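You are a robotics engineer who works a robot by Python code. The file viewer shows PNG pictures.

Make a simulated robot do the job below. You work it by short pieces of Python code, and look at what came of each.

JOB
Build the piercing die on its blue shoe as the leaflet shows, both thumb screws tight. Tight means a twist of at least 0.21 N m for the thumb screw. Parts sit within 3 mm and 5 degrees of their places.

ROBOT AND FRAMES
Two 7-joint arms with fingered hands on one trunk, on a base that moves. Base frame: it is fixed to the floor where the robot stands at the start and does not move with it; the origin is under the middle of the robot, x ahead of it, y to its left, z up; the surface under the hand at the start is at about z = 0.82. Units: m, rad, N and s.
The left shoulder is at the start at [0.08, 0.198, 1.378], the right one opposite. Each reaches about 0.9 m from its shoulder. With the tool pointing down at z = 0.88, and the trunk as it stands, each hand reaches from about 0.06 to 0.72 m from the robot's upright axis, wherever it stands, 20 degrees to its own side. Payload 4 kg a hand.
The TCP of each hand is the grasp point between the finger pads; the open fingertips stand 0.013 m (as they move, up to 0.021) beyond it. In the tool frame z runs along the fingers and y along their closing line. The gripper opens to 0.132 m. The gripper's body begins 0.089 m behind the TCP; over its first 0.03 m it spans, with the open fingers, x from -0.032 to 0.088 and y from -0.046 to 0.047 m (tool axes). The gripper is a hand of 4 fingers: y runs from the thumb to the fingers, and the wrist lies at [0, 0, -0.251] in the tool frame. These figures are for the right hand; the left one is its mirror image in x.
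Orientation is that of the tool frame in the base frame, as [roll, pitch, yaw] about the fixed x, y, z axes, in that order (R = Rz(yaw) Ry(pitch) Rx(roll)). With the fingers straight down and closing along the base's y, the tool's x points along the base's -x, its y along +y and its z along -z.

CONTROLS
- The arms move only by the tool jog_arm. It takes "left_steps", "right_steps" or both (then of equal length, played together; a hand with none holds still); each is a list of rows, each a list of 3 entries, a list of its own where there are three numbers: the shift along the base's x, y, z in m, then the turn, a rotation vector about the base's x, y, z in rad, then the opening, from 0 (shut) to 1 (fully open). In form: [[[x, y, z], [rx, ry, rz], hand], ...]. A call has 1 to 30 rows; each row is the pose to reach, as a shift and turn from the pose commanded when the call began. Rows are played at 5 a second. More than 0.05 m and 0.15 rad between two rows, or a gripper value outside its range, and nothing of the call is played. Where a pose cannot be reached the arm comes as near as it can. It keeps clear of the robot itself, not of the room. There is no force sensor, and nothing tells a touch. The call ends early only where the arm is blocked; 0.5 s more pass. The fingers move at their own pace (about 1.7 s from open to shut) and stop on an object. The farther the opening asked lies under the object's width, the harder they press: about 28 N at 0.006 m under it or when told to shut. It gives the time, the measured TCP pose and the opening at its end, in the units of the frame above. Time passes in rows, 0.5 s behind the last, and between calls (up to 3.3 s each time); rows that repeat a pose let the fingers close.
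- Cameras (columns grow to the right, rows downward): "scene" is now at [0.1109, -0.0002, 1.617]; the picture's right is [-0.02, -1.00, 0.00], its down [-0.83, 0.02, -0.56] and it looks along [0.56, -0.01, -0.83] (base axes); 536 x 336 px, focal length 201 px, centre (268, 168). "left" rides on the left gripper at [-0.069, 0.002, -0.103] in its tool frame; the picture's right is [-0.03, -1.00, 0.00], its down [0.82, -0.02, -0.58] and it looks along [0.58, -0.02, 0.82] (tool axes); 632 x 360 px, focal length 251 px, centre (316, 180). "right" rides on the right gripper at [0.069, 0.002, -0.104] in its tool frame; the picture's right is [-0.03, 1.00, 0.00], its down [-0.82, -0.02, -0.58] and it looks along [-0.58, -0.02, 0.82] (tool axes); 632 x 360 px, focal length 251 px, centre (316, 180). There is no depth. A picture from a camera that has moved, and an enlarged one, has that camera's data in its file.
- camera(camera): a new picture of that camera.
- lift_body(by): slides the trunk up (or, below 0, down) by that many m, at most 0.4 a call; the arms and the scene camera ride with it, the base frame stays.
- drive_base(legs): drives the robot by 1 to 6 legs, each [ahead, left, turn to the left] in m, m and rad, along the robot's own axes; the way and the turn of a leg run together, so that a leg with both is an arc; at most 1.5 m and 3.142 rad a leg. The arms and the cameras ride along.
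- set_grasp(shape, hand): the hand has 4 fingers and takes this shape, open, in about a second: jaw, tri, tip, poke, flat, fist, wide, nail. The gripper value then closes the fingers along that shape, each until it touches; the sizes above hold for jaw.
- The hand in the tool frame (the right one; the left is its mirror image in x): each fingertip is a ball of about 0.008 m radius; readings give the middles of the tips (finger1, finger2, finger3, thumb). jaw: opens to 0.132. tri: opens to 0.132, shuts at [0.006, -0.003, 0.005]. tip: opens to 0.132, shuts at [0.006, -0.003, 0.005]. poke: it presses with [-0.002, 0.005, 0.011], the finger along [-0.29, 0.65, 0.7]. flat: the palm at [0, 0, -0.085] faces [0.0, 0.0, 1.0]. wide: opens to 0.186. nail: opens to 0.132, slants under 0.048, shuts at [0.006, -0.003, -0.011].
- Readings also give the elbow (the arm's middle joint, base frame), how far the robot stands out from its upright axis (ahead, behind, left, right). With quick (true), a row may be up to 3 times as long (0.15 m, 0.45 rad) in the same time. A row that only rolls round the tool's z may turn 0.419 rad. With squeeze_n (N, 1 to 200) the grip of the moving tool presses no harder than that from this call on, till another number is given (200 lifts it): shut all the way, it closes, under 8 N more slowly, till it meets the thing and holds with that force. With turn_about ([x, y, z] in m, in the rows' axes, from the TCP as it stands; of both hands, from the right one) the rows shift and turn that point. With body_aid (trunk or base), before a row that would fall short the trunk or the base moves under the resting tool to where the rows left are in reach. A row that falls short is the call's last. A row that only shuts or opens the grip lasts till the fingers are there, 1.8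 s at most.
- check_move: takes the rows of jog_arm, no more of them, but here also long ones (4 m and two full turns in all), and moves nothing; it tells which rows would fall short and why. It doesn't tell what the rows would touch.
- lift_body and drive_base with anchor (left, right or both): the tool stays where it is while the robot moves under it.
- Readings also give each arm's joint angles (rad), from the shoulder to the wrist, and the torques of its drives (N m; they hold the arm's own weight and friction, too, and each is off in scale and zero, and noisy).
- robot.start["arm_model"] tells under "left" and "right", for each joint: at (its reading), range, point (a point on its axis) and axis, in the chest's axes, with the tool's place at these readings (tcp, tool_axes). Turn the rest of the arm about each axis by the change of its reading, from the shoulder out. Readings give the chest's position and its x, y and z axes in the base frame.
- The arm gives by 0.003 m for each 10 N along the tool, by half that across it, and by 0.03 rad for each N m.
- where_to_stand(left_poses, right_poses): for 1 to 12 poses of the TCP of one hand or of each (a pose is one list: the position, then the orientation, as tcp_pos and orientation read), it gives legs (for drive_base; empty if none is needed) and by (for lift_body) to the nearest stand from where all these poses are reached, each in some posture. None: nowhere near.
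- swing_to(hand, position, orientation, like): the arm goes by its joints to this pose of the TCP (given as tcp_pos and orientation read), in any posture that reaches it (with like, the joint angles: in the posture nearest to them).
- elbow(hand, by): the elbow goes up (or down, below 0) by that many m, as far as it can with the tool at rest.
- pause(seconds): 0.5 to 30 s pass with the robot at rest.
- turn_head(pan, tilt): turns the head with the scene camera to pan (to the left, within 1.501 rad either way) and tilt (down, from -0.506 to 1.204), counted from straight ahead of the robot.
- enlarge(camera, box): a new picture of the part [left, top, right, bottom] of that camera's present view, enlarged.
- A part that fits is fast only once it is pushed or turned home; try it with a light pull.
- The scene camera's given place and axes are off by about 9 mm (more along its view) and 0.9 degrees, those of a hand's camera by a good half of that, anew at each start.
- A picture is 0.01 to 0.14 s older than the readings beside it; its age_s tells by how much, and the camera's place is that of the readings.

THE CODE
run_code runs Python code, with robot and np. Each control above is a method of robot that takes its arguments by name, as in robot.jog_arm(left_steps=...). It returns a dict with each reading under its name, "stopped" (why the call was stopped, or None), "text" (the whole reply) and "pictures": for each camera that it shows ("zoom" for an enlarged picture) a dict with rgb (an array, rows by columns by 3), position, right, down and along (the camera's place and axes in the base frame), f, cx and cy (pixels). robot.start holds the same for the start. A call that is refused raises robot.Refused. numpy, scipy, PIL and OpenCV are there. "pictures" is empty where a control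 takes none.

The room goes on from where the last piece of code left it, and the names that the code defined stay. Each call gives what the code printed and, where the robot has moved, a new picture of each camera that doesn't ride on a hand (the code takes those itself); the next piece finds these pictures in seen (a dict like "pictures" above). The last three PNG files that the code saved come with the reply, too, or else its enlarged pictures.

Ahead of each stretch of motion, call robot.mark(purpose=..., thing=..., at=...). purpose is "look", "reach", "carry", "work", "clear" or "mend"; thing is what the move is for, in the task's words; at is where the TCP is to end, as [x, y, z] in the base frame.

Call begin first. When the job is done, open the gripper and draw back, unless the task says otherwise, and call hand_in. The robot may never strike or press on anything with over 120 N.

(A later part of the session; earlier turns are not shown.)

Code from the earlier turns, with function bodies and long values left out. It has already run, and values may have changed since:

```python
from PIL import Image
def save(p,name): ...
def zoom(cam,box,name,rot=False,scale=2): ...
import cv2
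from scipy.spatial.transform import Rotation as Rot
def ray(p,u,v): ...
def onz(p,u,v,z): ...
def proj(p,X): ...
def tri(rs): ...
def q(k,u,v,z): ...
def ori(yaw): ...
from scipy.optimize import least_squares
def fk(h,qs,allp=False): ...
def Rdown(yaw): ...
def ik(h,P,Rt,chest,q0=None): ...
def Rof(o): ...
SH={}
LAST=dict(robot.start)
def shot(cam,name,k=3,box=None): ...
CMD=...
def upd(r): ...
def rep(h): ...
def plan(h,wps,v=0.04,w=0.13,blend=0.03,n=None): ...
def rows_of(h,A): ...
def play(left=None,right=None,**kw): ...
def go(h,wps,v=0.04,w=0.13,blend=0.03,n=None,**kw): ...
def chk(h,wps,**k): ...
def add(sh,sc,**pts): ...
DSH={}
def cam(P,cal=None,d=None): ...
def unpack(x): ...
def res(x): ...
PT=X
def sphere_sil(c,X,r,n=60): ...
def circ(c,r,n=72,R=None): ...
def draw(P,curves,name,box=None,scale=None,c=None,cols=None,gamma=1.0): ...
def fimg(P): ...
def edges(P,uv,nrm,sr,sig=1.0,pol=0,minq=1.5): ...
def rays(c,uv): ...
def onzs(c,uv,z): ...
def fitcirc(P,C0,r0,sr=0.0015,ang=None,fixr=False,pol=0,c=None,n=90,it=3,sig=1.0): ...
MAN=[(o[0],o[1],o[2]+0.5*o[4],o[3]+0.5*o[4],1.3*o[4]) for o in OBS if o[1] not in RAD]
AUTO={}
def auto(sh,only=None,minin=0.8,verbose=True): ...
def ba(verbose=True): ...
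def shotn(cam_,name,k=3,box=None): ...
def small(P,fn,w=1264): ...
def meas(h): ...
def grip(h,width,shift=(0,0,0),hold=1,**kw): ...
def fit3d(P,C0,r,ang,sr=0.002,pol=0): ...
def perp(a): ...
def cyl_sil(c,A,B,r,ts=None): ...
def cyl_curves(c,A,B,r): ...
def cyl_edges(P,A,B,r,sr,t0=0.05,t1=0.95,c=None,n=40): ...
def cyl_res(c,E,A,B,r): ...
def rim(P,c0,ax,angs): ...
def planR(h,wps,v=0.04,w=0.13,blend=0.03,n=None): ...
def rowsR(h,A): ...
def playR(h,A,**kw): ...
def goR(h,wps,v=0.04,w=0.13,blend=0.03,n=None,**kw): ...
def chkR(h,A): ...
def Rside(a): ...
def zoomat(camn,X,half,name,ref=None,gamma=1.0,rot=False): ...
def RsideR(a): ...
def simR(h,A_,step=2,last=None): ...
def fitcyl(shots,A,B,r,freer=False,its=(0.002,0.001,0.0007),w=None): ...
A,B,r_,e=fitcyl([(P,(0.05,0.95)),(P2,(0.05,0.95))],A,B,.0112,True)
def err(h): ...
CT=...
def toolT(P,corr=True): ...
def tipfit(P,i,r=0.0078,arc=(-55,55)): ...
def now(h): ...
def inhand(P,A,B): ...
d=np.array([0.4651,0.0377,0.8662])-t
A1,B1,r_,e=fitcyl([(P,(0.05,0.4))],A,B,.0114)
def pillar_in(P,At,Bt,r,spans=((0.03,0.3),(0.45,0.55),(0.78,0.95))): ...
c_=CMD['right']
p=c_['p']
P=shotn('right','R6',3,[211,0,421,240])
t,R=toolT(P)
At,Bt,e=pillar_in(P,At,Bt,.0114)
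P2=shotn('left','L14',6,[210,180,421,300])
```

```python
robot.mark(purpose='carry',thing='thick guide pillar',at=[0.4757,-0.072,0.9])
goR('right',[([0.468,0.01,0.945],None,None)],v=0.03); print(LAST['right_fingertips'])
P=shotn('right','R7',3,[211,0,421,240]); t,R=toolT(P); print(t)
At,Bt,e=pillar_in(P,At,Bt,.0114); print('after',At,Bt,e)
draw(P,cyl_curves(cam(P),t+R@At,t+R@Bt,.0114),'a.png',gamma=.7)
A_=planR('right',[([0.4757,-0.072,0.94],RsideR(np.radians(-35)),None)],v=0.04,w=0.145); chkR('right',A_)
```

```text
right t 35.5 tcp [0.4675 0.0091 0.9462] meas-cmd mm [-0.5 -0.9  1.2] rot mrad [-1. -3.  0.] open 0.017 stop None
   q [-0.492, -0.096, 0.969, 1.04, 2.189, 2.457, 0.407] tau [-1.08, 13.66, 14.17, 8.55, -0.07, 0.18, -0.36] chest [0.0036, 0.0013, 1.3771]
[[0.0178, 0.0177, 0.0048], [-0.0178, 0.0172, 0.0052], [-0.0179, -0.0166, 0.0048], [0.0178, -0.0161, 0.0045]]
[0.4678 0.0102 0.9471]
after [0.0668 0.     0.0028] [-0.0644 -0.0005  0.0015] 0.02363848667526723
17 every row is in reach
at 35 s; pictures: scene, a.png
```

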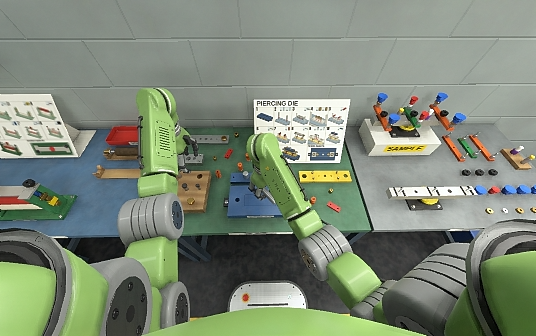

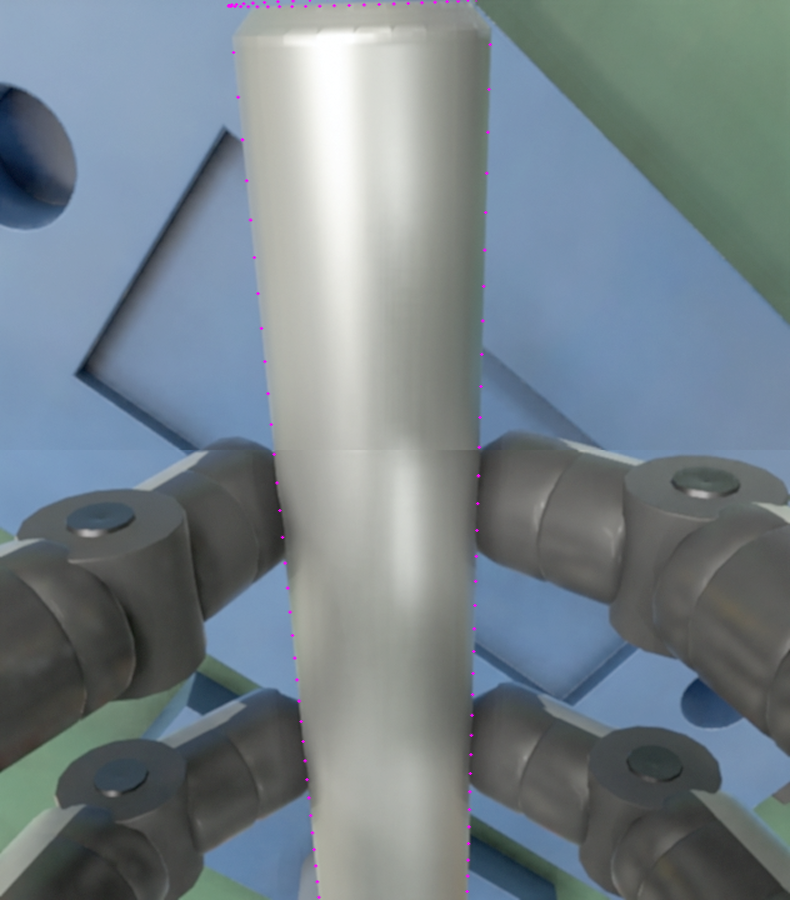

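```python
Rs=RsideR(np.radians(-35)); hole=PT['hr'].copy()
T=np.array([hole[0],hole[1],0.93])-0.004*Rs[:,2]
goR('right',[(T,Rs,None)],v=0.04,w=0.145); print(LAST['right_fingertips'])
P=shotn('right','R8',3); t,R=toolT(P); print(t,Rot.from_matrix(R@Rs.T).as_rotvec()); auto('R8')
P2=shotn('left','L15',6,[210,180,421,360]); auto('L15')
At,Bt,e=pillar_in(P,At,Bt,.0114,((0.05,0.3),(0.45,0.55),(0.78,0.95))); print('after',At,Bt,e)
draw(P,cyl_curves(cam(P),t+R@At,t+R@Bt,.0114)+[circ(hole,.0117)],'a.png',gamma=.7)
draw(P2,cyl_curves(cam(P2),t+R@At,t+R@Bt,.0114)+[circ(hole,.0117)],'b.png',gamma=.7)
```

```text
right t 39.3 tcp [ 0.4709 -0.0724  0.9306] meas-cmd mm [-1.5 -2.7  0.6] rot mrad [ 0. -1. -4.] open 0.0178 stop None
   q [-0.977, -0.335, 0.965, 0.463, 0.949, 1.937, -0.148] tau [-1.66, 7.82, 12.69, 7.33, -1.79, -0.11, -0.42] chest [0.003, 0.0012, 1.3771]
[[0.0178, 0.0177, 0.0048], [-0.0178, 0.0172, 0.0052], [-0.0176, -0.0162, 0.005], [0.0178, -0.0161, 0.0045]]
[ 0.4705 -0.0713  0.9317] [-0.0003  0.0012 -0.0024]
R8 
L15 hr(1.2 1.2) hl(1.0 1.0) tr(0.9 1.1) yb(1.1 1.6) yc(1.2 1.4) ys1(1.2 1.4) ys2(1.2 1.4) rr2(1.5 1.5) s4(1.3 1.4) br(1.4 1.4)
after [0.0668 0.0006 0.0013] [-0.0644 -0.0003  0.0026] 0.026894391817323775
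at 39 s; pictures: scene, a.png, b.png
```

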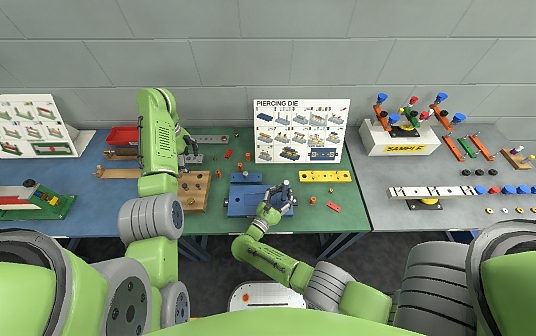

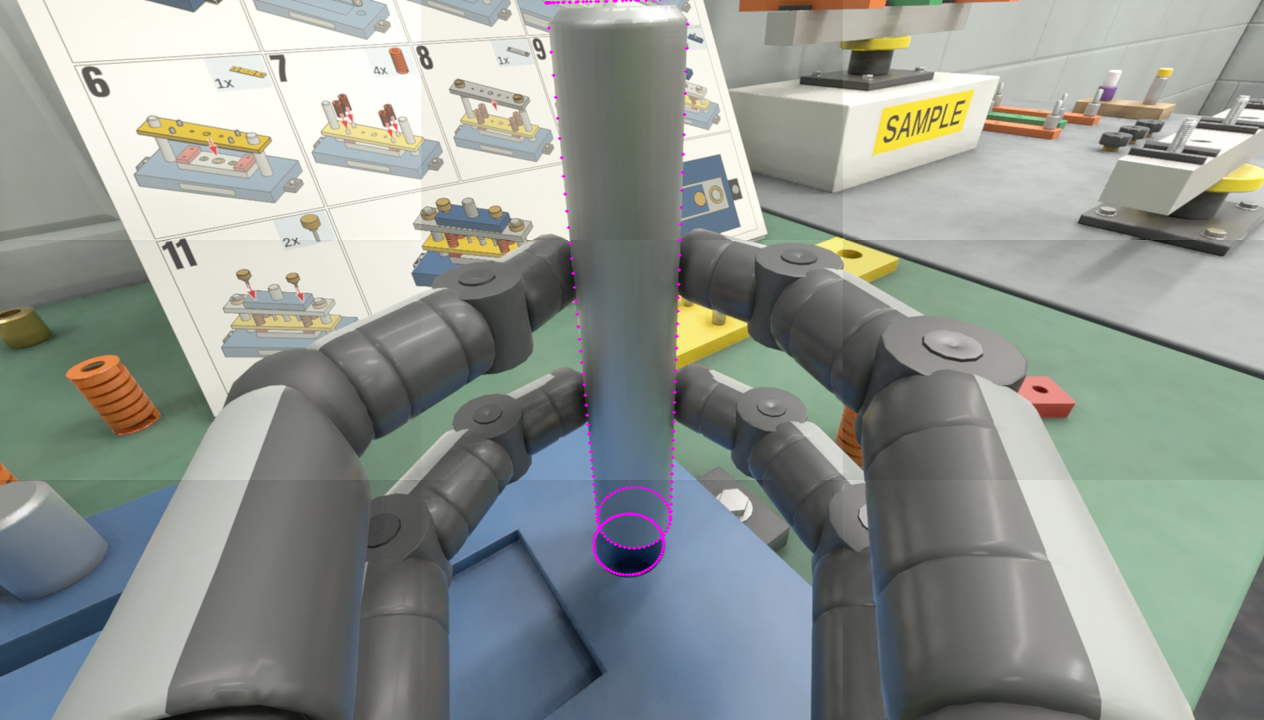

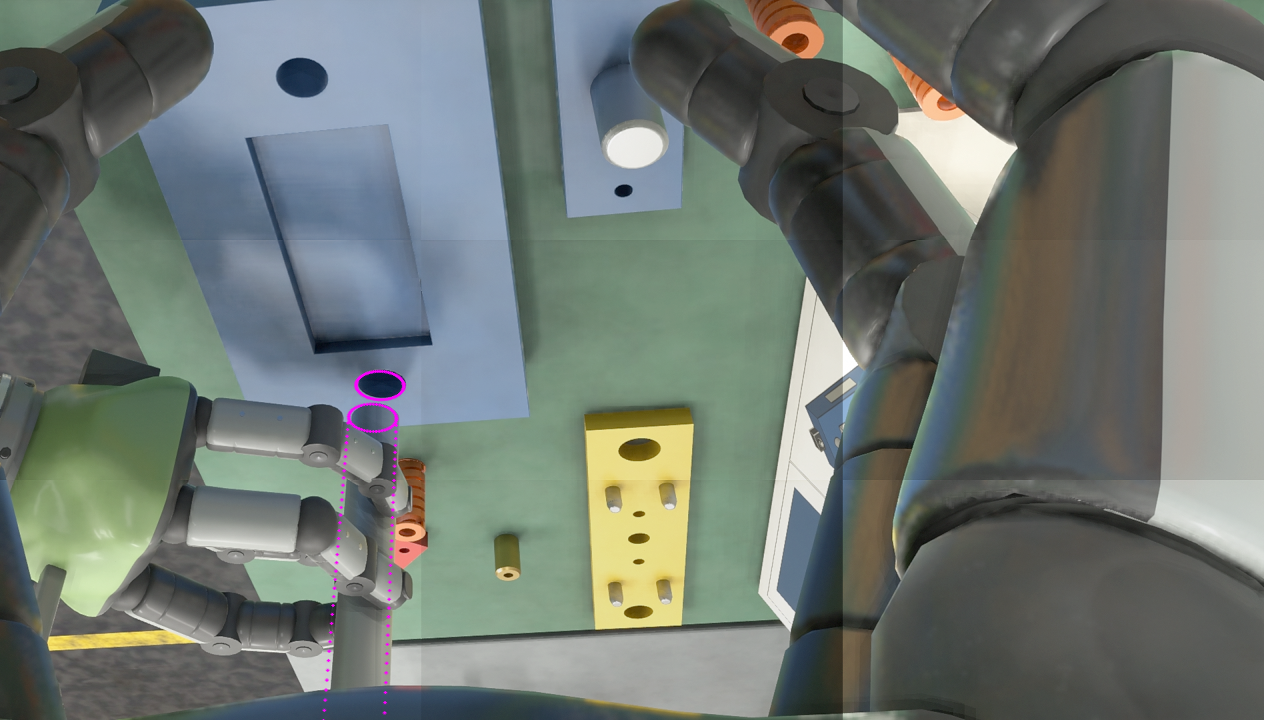

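```python
def register(sh,sp=0.0005,sr=0.0015):
    P=SH[sh]; ob=[o for o in AUTO.values() if o[0]==sh]+[o for o in MAN if o[0]==sh]
    if not ob: return
    X=np.array([PT[o[1]] for o in ob]); a=np.array([o[2:5] for o in ob])
    s=least_squares(lambda d:np.r_[((proj(cam(P,d=d),X)-a[:,:2])/np.maximum(a[:,2:],0.6)).ravel(),d/([sp]*3+[sr]*3)],np.zeros(6),x_scale=1e-3,loss='soft_l1',f_scale=2)
    DSH[sh]=s.x; print('reg',sh,np.round(s.x*1e3,1),len(ob),round(s.fun[:2*len(ob)].std(),2))
register('L15')
fh=fitcirc(P,hole,.0117,0.002,ang=[70,220],fixr=True); print('hole in R8',fh['C'],fh['inl']); fh2=fitcirc(P2,hole,.0117,0.001); print('hole in L15',fh2['C'],fh2['r'])
A1,B1,r_,e=fitcyl([(P,s) for s in((0.05,0.3),(0.45,0.55),(0.78,0.95))]+[(P2,(0.15,0.35)),(P2,(0.9,0.98))],t+R@At,t+R@Bt,.0114,True); print(A1,B1,r_,e)
draw(P,cyl_curves(cam(P),A1,B1,r_)+[fh['E']],'a.png',[850,680,1050,900],gamma=.6)
draw(P2,cyl_curves(cam(P2),A1,B1,r_)+[circ(hole,.0117)],'b.png',[440,520,700,1060],gamma=.7)
```

```text
reg L15 [-0.3  0.8  0.1 -0.1 -1.2  0.5] 10 0.24
hole in R8 [ 0.4749 -0.0716  0.8507] 0.96
hole in L15 [ 0.4757 -0.072   0.8507] 0.011548101998292835
[ 0.4721 -0.0731  0.9985] [ 0.4726 -0.0725  0.8673] 0.011426817561285706 0.040849481113910784
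at 39 s; pictures: a.png, b.png
```

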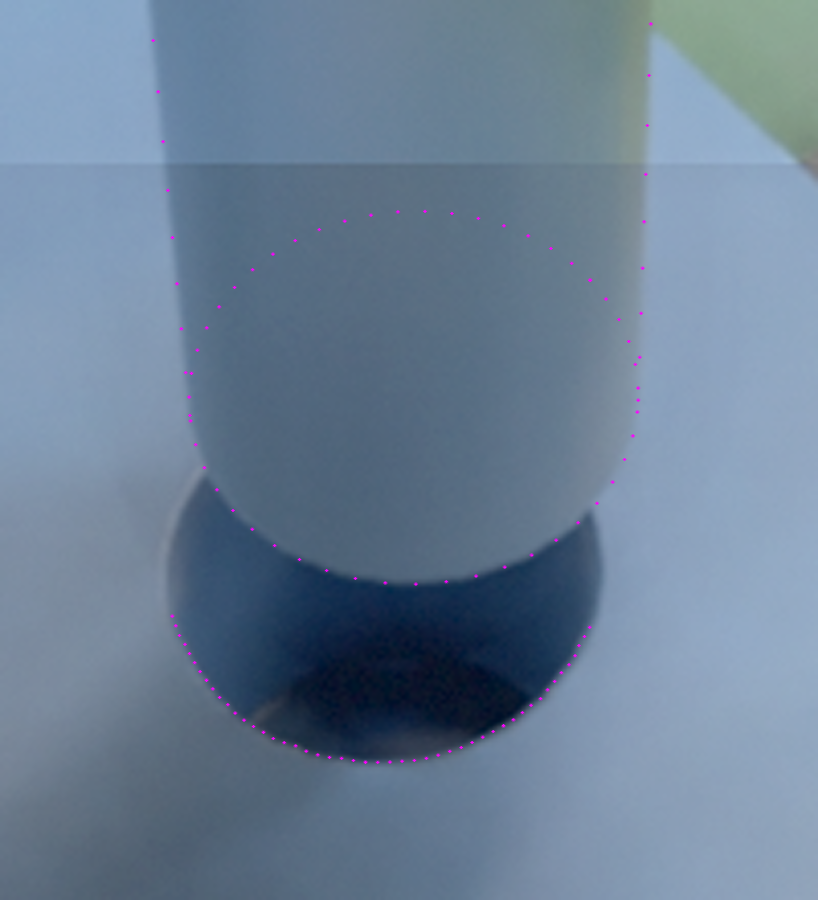

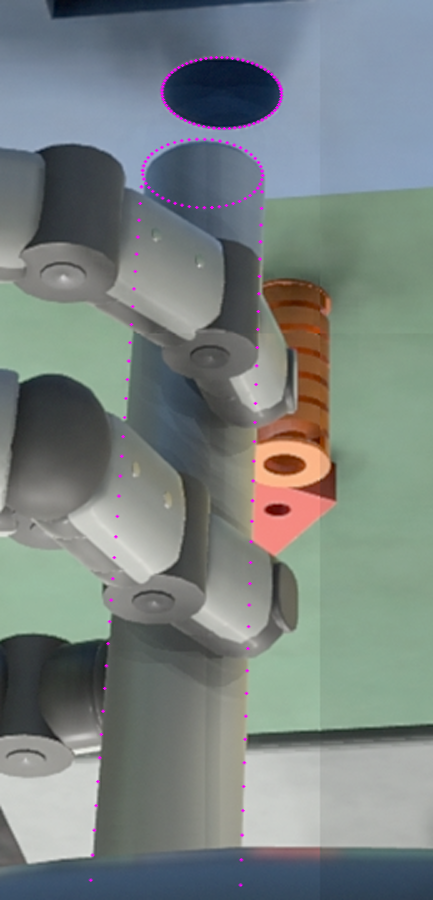

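```python
def step(h,d,n=3,g=None,**kw):
    c=CMD[h]; u=np.linspace(0,1,n+1)[1:]; u=u*u*(3-2*u) if n>2 else u
    return playR(h,[(c['p']+np.array(d)*x,c['R'],c['g'] if g is None else g) for x in u],**kw)
At,Bt=inhand(P,A1,B1)
step('right',[0.0031,0.0006,-0.011],2)
P=shotn('right','R9',3,[211,0,421,360]); t,R=toolT(P)
P2=shotn('left','L16',6,[210,180,421,360]); auto('L16'); register('L16')
A1,B1,r_,e=fitcyl([(P,s) for s in((0.05,0.3),(0.45,0.55),(0.78,0.95))]+[(P2,(0.15,0.35)),(P2,(0.9,0.98))],t+R@At,t+R@Bt,.0114); print(A1,B1,e,inhand(P,A1,B1))
draw(P,cyl_curves(cam(P),A1,B1,r_)+[circ(hole,.0117)],'a.png',[218,680,418,900],gamma=.6)
draw(P2,cyl_curves(cam(P2),A1,B1,r_)+[circ(hole,.0117)],'b.png',[440,520,700,760],gamma=.7)
```

```text
right t 40.2 tcp [ 0.4749 -0.0699  0.9221] meas-cmd mm [-0.6 -0.8  3.1] rot mrad [-1.  2. -4.] open 0.0178 stop None
   q [-0.969, -0.284, 0.911, 0.435, 0.953, 1.927, -0.115] tau [-1.44, 9.28, 11.87, 6.87, -1.73, -0.07, -0.26] chest [0.0031, 0.0013, 1.3771]
L16 hl(0.9 1.0) tr(0.8 1.2) yb(1.0 1.6) yc(1.1 1.4) ys1(1.1 1.4) ys2(1.1 1.5) br(1.3 1.4)
reg L16 [-0.2  0.7  0.1 -0.2 -1.1  0.4] 7 0.26
[ 0.4761 -0.0713  0.9886] [ 0.477  -0.0711  0.8574] 0.049337248365572024 (array([0.0668, 0.0006, 0.0014]), array([-0.0644, -0.0003,  0.0021]))
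at 40 s; pictures: scene, a.png, b.png
```

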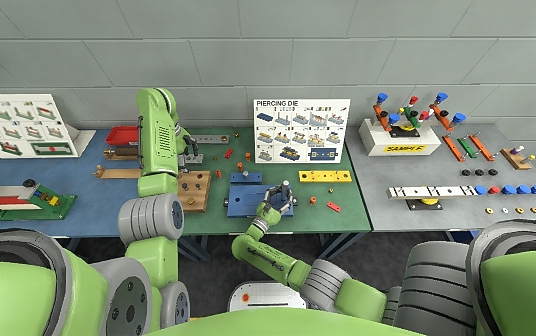

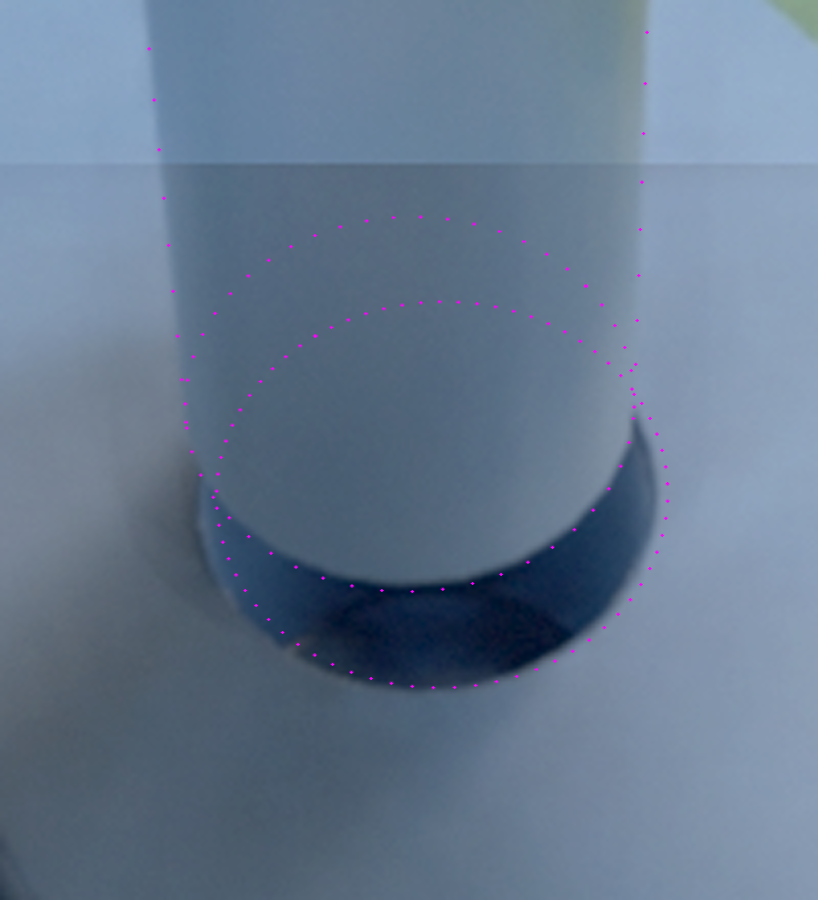

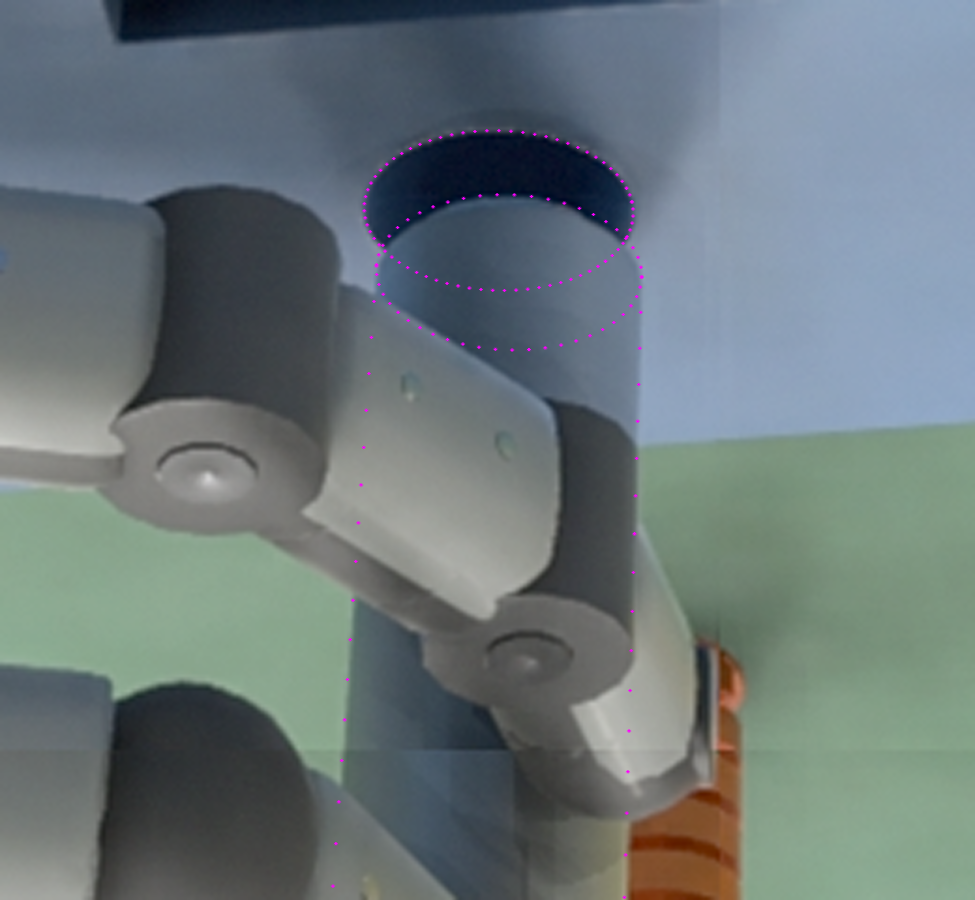

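```python
c_=CMD['right'];p=c_['p']
playR('right',[(p+d,c_['R'],0) for d in np.array([[-.0005,-.0003,-.003],[-.0005,-.0003,-.007],[-.0005,-.0003,-.011],[-.0005,-.0003,-.016],[-.0005,-.0003,-.021]])]); print(LAST['right_fingertips'])
P=shotn('right','R10',3,[211,0,421,360]); t,R=toolT(P); print(t)
draw(P,cyl_curves(cam(P),t+R@At,t+R@Bt,r_)+[circ(hole,.0117)],'a.png',gamma=.6)
zoomat('left',[0.45,-0.05,0.88],50,'b.png',gamma=.7)
```

```text
right t 41.5 tcp [ 0.4749 -0.0714  0.9001] meas-cmd mm [-0.1 -2.   2.1] rot mrad [-1.  4. -3.] open 0.0178 stop None
   q [-0.965, -0.202, 0.812, 0.387, 0.955, 1.922, -0.049] tau [-0.34, 8.76, 11.82, 6.86, -1.54, 0.05, -0.29] chest [0.0029, 0.0015, 1.3771]
[[0.0178, 0.0177, 0.0048], [-0.0178, 0.0172, 0.0052], [-0.0176, -0.0162, 0.005], [0.0178, -0.0161, 0.0045]]
[ 0.4752 -0.0702  0.9005]
at 42 s; pictures: scene, a.png, b.png
```

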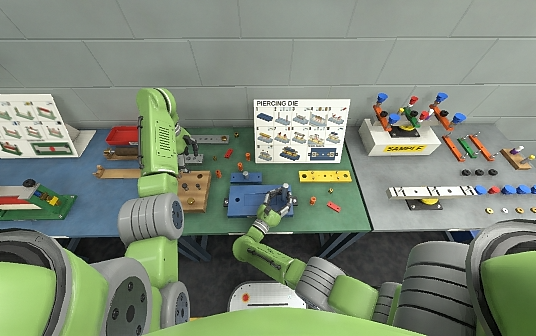

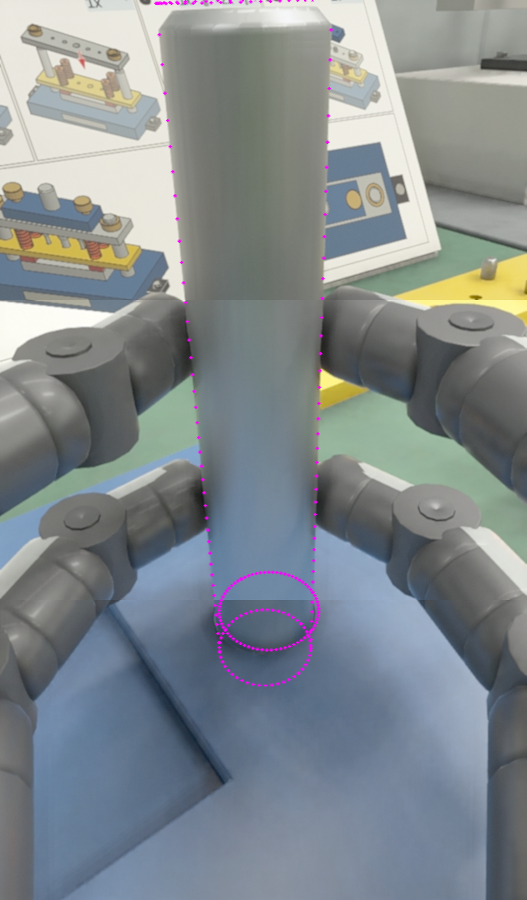

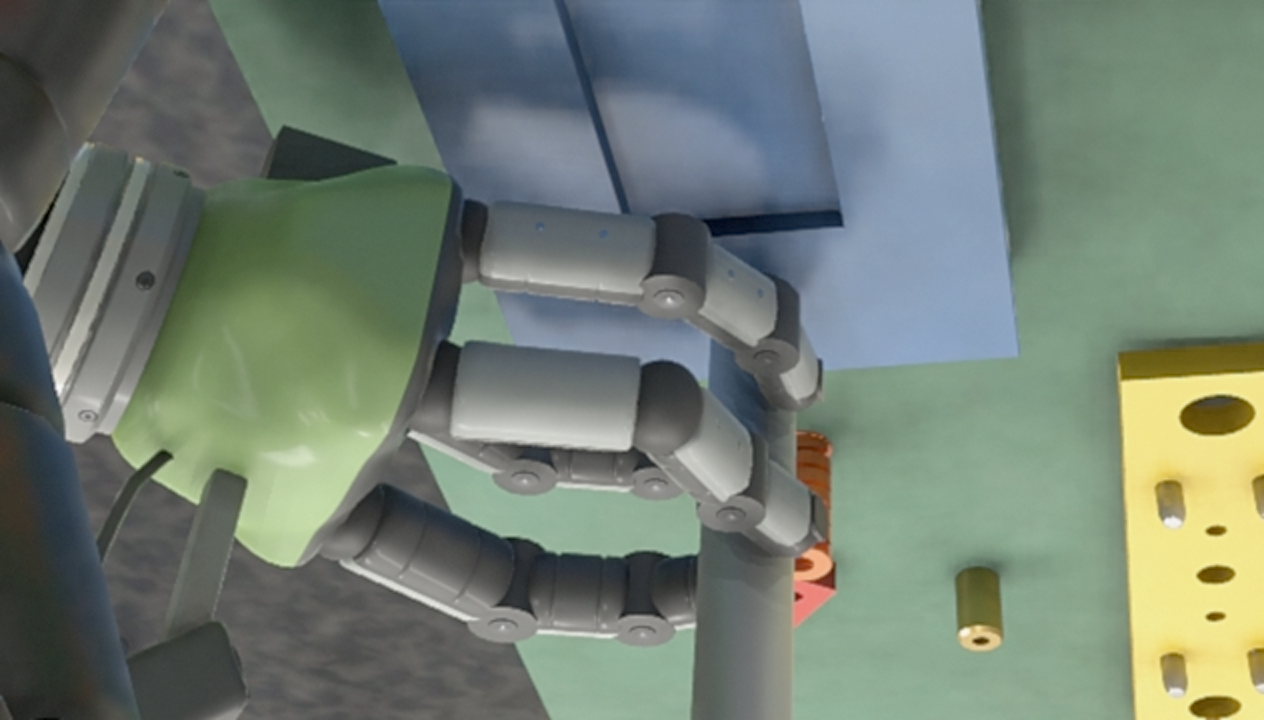

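```python
robot.mark(purpose='work',thing='thick guide pillar',at=[0.4752,-0.0705,0.89])
def top_of(P,C0,r=0.0114):
    """height of an upright pillar's chamfer rim, seen from a camera"""
    c=cam(P); v=c['position']-C0; a=np.degrees(np.arctan2(v[1],v[0])); return a
c_=CMD['right'];p=c_['p']
playR('right',[(p+[0,0,-d],c_['R'],0) for d in [.003,.006,.009,.011]],squeeze_n=20); print(LAST['right_fingertips'])
P=shotn('right','R11',3,[211,0,421,360]); t,R=toolT(P); print(t)
draw(P,cyl_curves(cam(P),t+R@At,t+R@Bt,r_)+[circ(hole,.0117)],'a.png',gamma=.6)
ims=[SH[s]['rgb'][0:120,150:450] for s in['R9','R10','R11']]; Image.fromarray(np.vstack(ims)).resize((900,1080),Image.LANCZOS).save('b.png')
```

```text
right t 42.7 tcp [ 0.4754 -0.0708  0.8893] meas-cmd mm [ 0.4 -1.4  2.3] rot mrad [-2.  0. -3.] open 0.0184 stop None
   q [-0.965, -0.15, 0.752, 0.361, 0.953, 1.922, -0.014] tau [-0.78, 8.75, 9.38, 4.96, -0.87, 0.07, -0.22] chest [0.0025, 0.0009, 1.3781]
[[0.0178, 0.0177, 0.0048], [-0.0172, 0.0164, 0.0051], [-0.0177, -0.0153, 0.0041], [0.0177, -0.0151, 0.0041]]
[ 0.4766 -0.0696  0.8903]
at 43 s; pictures: scene, a.png, b.png
```

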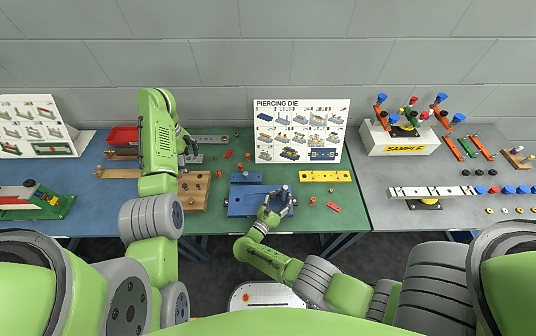

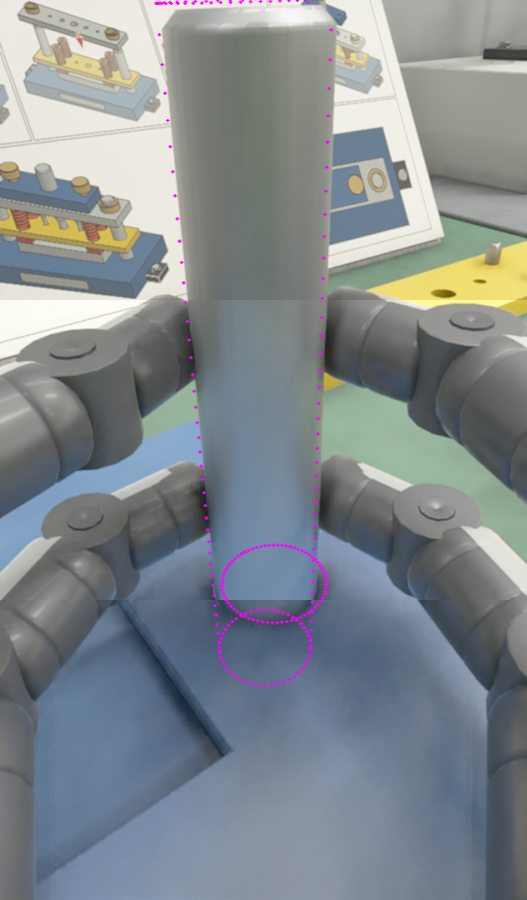

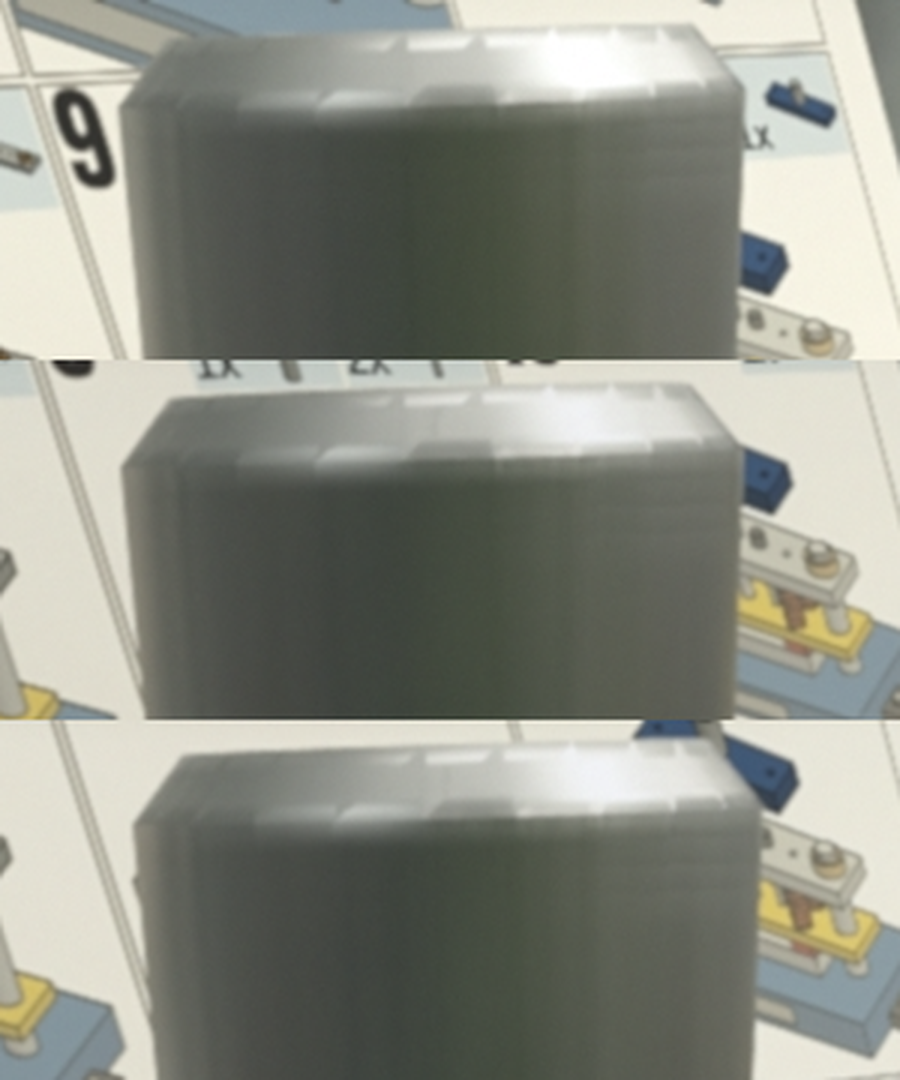

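```python
c_=CMD['right'];p=c_['p']
playR('right',[(p+[-.0004,-.0005,-d],c_['R'],0) for d in [.002,.004]]); print(LAST['right_fingertips'])
P=shotn('right','R12',3,[211,0,421,360]); t,R=toolT(P); print(t)
ims=[SH[s]['rgb'][0:120,150:450] for s in['R10','R11','R12']]; Image.fromarray(np.vstack(ims)).resize((900,1080),Image.LANCZOS).save('b.png')
zoomat('left',[0.42,-0.03,0.86],40,'a.png',gamma=.7)
```

```text
right t 43.3 tcp [ 0.475  -0.0705  0.8888] meas-cmd mm [ 0.4 -0.6  5.8] rot mrad [-4. -5.  2.] open 0.0184 stop None
   q [-0.965, -0.141, 0.742, 0.356, 0.949, 1.922, -0.007] tau [-1.04, 5.23, 6.71, 3.11, 1.13, 0.17, -0.3] chest [0.0011, 0.0023, 1.3777]
[[0.0178, 0.0177, 0.0048], [-0.0184, 0.0173, 0.0054], [-0.0177, -0.0153, 0.0041], [0.0177, -0.0151, 0.0041]]
[ 0.4762 -0.0694  0.8912]
at 43 s; pictures: scene, b.png, a.png
```

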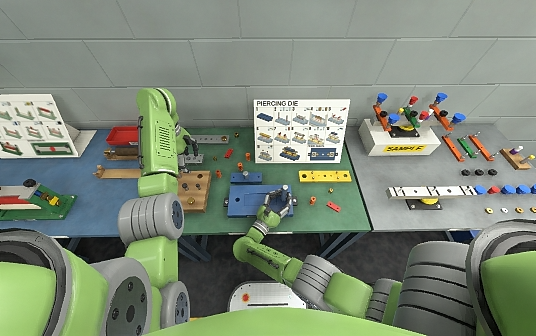

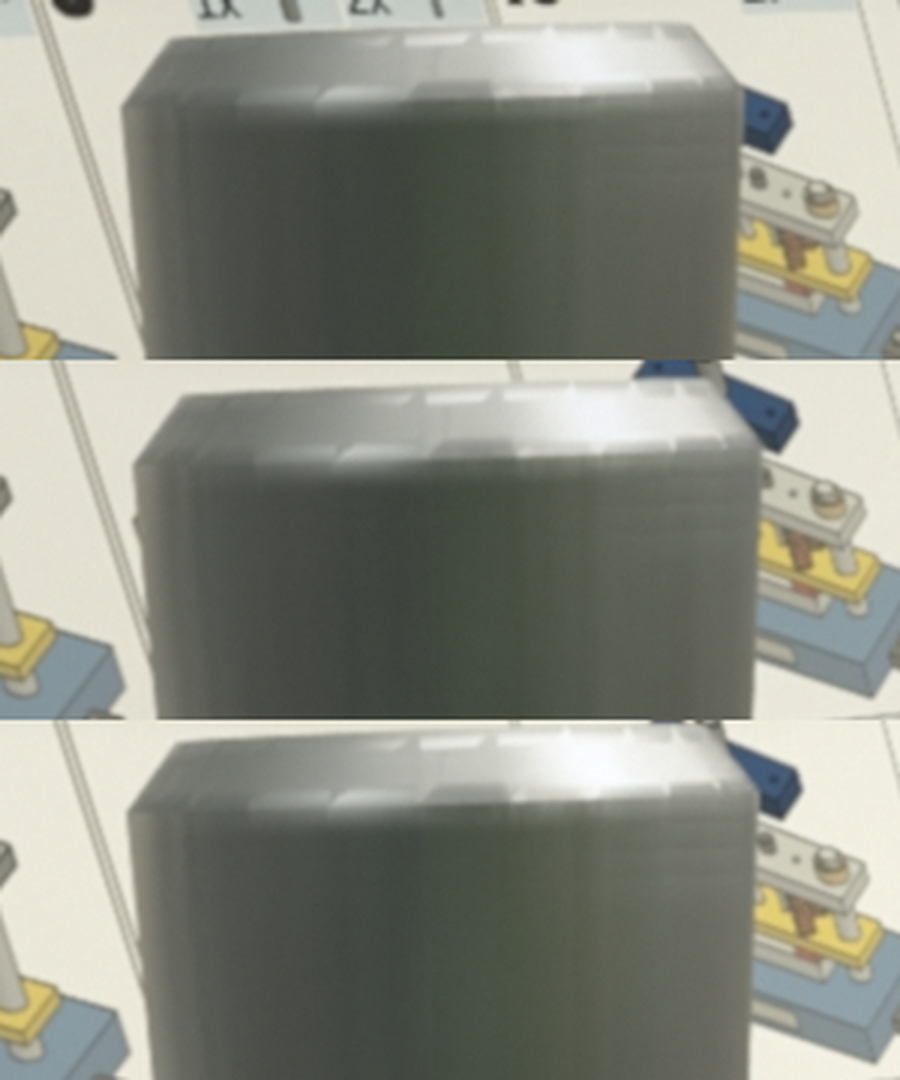

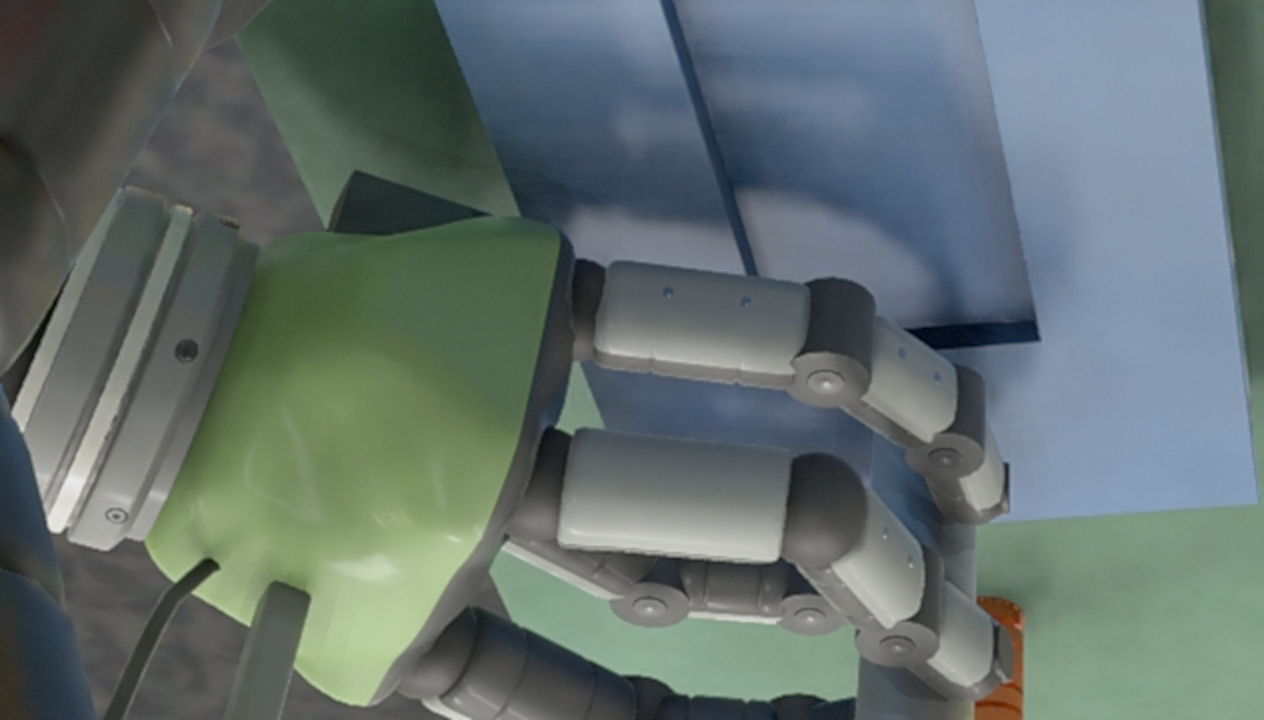

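```python
ims=[]
for sh in ['L10','R3','R0']:
    Pq=SH[sh]; uv=proj(cam(Pq),hole); w=Pq['f']/np.linalg.norm(hole-Pq['position'])*0.022
    im,_,_=draw(Pq,[circ([hole[0],hole[1],z],.0117,24) for z in(.8257,.8227)],None,[uv[0]-w,uv[1]-w,uv[0]+w,uv[1]+w],scale=420/(2*w),gamma=.45,cols=[(255,0,255),(0,255,0)]); ims.append(cv2.resize(im,(420,420)))
Image.fromarray(np.hstack(ims)).save('a.png')
c_=CMD['right'];p=c_['p']
playR('right',[(p+[0,0,d],c_['R'],0) for d in [.004,.008,.011]]); print(LAST['right_fingertips'])
P=shotn('right','R13',3,[211,0,421,360]); t,R=toolT(P); print(t)
ims=[SH[s]['rgb'][0:120,150:450] for s in['R10','R12','R13']]; Image.fromarray(np.vstack(ims)).resize((900,1080),Image.LANCZOS).save('b.png')
```

```text
right t 44.3 tcp [ 0.4742 -0.0707  0.8952] meas-cmd mm [-0.4 -0.8  1.2] rot mrad [ 1.  1. -3.] open 0.0184 stop None
   q [-0.965, -0.183, 0.787, 0.382, 0.955, 1.922, -0.033] tau [-0.48, 9.45, 10.74, 6.41, -1.64, 0.44, -0.38] chest [0.0033, 0.002, 1.3783]
[[0.0178, 0.0177, 0.0048], [-0.0191, 0.0163, 0.0051], [-0.0177, -0.0153, 0.0041], [0.0177, -0.0151, 0.0041]]
[ 0.4752 -0.0719  0.8958]
at 44 s; pictures: scene, a.png, b.png
```

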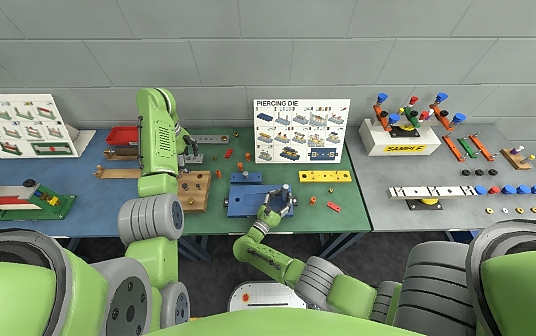

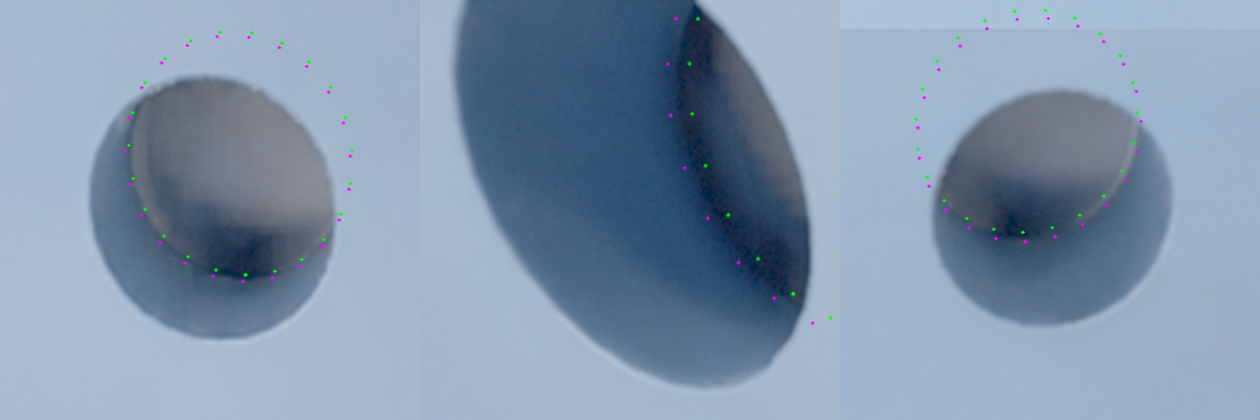

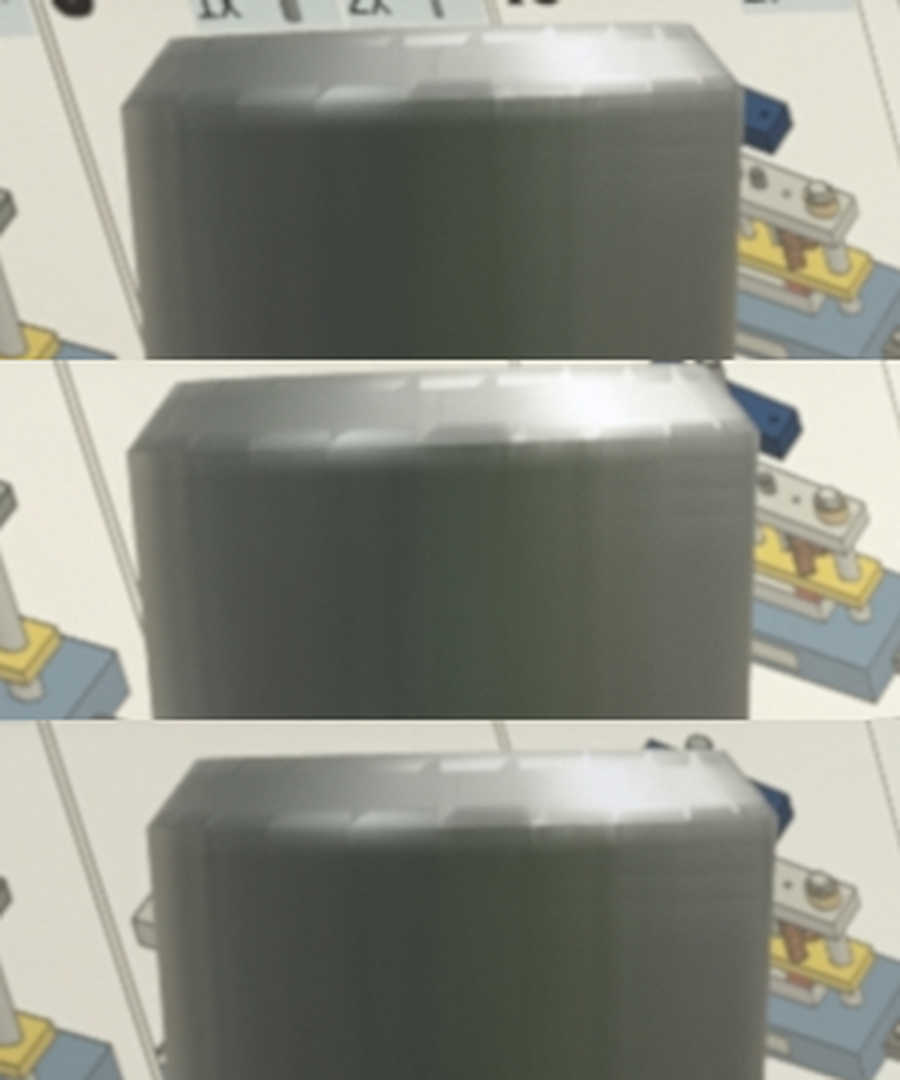

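```python
c_=CMD['right'];p=c_['p'].copy()
playR('right',[(p+[0,0,-d],c_['R'],0) for d in [.005,.010,.014,.017]],squeeze_n=200); print(LAST['right_fingertips'])
P=shotn('right','R14',3,[211,0,421,120]); t,R=toolT(P); print(t)
playR('right',[(p+[0,0,-d],c_['R'],0) for d in [.010,.005,.002]],squeeze_n=20); print(LAST['right_fingertips'])
P=shotn('right','R15',3,[211,0,421,120]); t,R=toolT(P); print(t)
ims=[SH[s]['rgb'][0:120,150:450] for s in['R13','R14','R15']]; Image.fromarray(np.vstack(ims)).resize((900,1080),Image.LANCZOS).save('b.png')
```

```text
right t 45.4 tcp [ 0.4759 -0.0688  0.8885] meas-cmd mm [ 1.3  1.1 11.5] rot mrad [ -3. -11.  -1.] open 0.0183 stop None
   q [-0.96, -0.115, 0.714, 0.349, 0.942, 1.918, 0.007] tau [-2.43, 0.48, 2.16, 0.35, 4.0, -0.61, -0.14] chest [-0.0013, -0.0001, 1.3783]
[[0.0178, 0.0177, 0.0048], [-0.0179, 0.0166, 0.0057], [-0.0178, -0.0138, 0.0043], [0.0186, -0.0134, 0.0042]]
[ 0.4766 -0.069   0.8897]
right t 46.5 tcp [ 0.4751 -0.0711  0.8935] meas-cmd mm [ 0.5 -1.2  1.5] rot mrad [ 0.  1. -4.] open 0.0185 stop None
   q [-0.967, -0.176, 0.775, 0.382, 0.951, 1.925, -0.031] tau [-0.95, 9.03, 10.39, 6.04, -1.66, 0.55, -0.36] chest [0.003, 0.0007, 1.3787]
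[[0.0178, 0.0177, 0.0048], [-0.0181, 0.0167, 0.0052], [-0.0191, -0.0149, 0.004], [0.0195, -0.0153, 0.0038]]
[ 0.4752 -0.0713  0.8948]
at 46 s; pictures: scene, b.png
```

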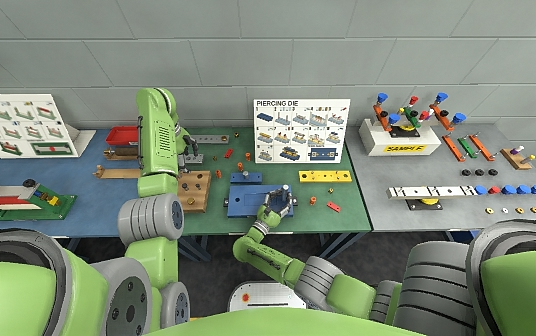

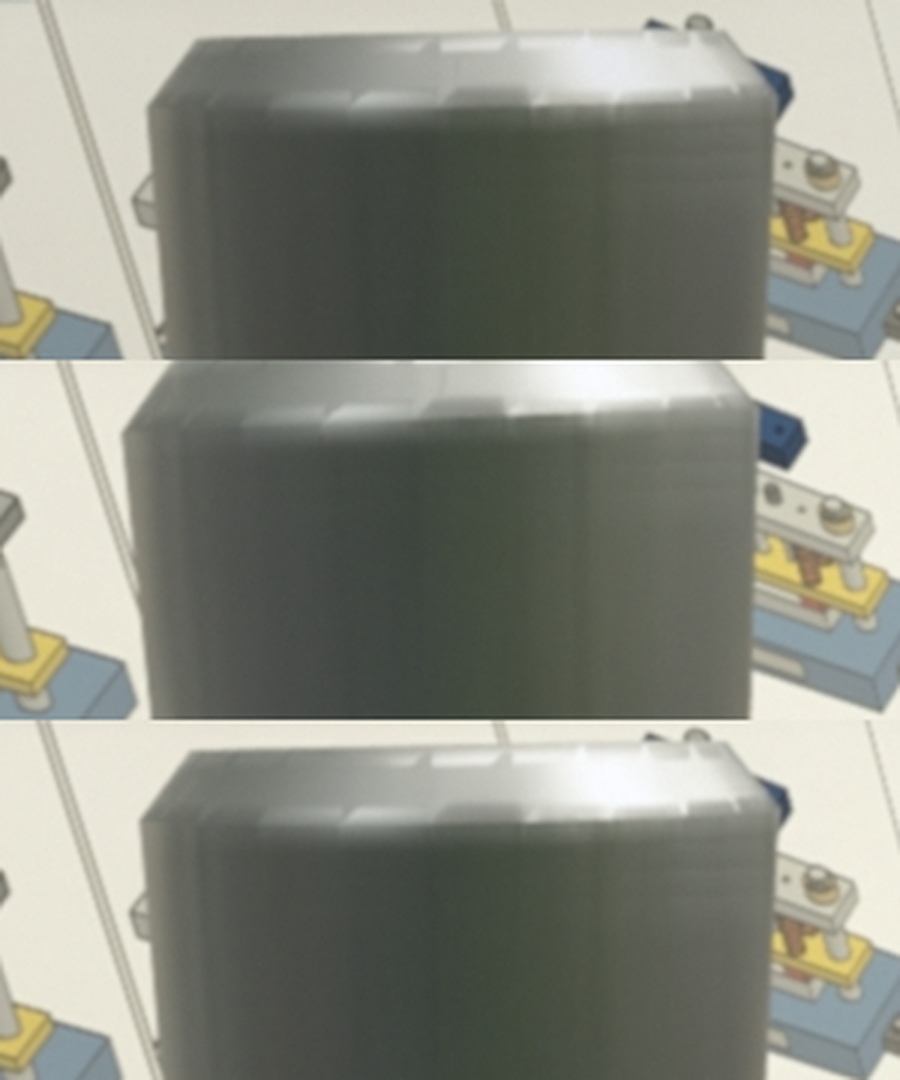

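```python
robot.mark(purpose='clear',thing='thick guide pillar',at=[0.51,-0.27,1.03])
c_=CMD['right'];p=c_['p'].copy(); Rs=c_['R']
playR('right',[(p+[0,0,-0.003],Rs,0),(p+[0,0,-0.006],Rs,0),(p+[0,0,-0.006],Rs,0.42)])
p=CMD['right']['p'].copy()
A_=planR('right',[(p-0.035*Rs[:,2]+[0,0,0.03],None,None),(p-0.04*Rs[:,2]+[0,0,0.125],None,None),([0.47,-0.15,1.03],Rdown(np.pi+0.8),None),([0.50,-0.25,1.02],Rdown(1.5*np.pi),0.5)],w=0.145); chkR('right',A_)
```

```text
right t 48.4 tcp [ 0.4739 -0.0717  0.8896] meas-cmd mm [-0.7 -1.8  3.6] rot mrad [-1.  2.  1.] open 0.0551 stop None
   q [-0.967, -0.155, 0.75, 0.37, 0.955, 1.923, -0.017] tau [-0.81, 8.25, 10.11, 5.59, -0.89, 0.18, -0.28] chest [0.0027, 0.0013, 1.3764]
25 every row is in reach
at 48 s; pictures: scene
```

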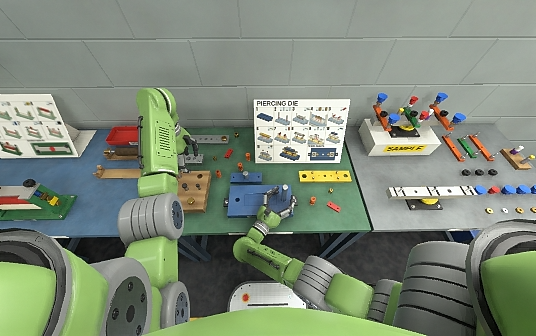

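```python
playR('right',A_)
robot.mark(purpose='reach',thing='thin guide pillar',at=[0.588,0.3714,0.95])
go('left',[([0.5875,0.368,1.01],-np.pi/2,0.28),([0.5878,0.3712,0.98],None,None)],v=0.03)
P=shotn('left','L17',3); auto('L17'); register('L17')
A=np.array([0.588,0.3894,0.957]);B=np.array([0.588,0.3894,0.861])
A,B,r_,e=fitcyl([(P,(0.1,0.9)),(SH['L3'],(0.1,0.9)),(SH['L2'],(0.1,0.9))],A,B,.0094,True); print(A,B,r_,e)
draw(P,cyl_curves(cam(P),A,B,r_),'a.png',gamma=.8)
```

```text
right t 53.9 tcp [ 0.4981 -0.2531  1.022 ] meas-cmd mm [-1.9 -3.1  2. ] rot mrad [3. 5. 2.] open 0.0649 stop None
   q [0.133, -0.286, 1.496, 0.73, 2.14, 2.527, -1.14] tau [-1.23, 10.15, 12.9, 7.89, -0.12, 0.1, -0.25] chest [0.0028, 0.001, 1.3846]
left t 55.5 tcp [0.5873 0.3713 0.9811] meas-cmd mm [-0.5  0.1  1.1] rot mrad [ 0. -1.  2.] open 0.0368 stop None
   q [0.332, 0.325, 1.025, 0.372, 2.407, 2.129, -1.065] tau [0.11, 15.62, 12.29, 6.12, 0.06, -0.15, 0.07] chest [0.0031, 0.0013, 1.3846]
L17 hl(-0.7 2.3) tl(-1.4 2.3) rl1(-0.7 -0.7) s3(-1.3 2.1) h2(-2.7 1.3) h1(-2.7 1.0) dr(-1.7 1.1)
reg L17 [ 0.7  1.1 -0.5 -0.4  1.4  0.5] 7 1.96
[0.59   0.3905 0.957 ] [0.5901 0.3903 0.861 ] 0.009458952351049104 0.047190933189628775
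at 56 s; pictures: scene, a.png
```

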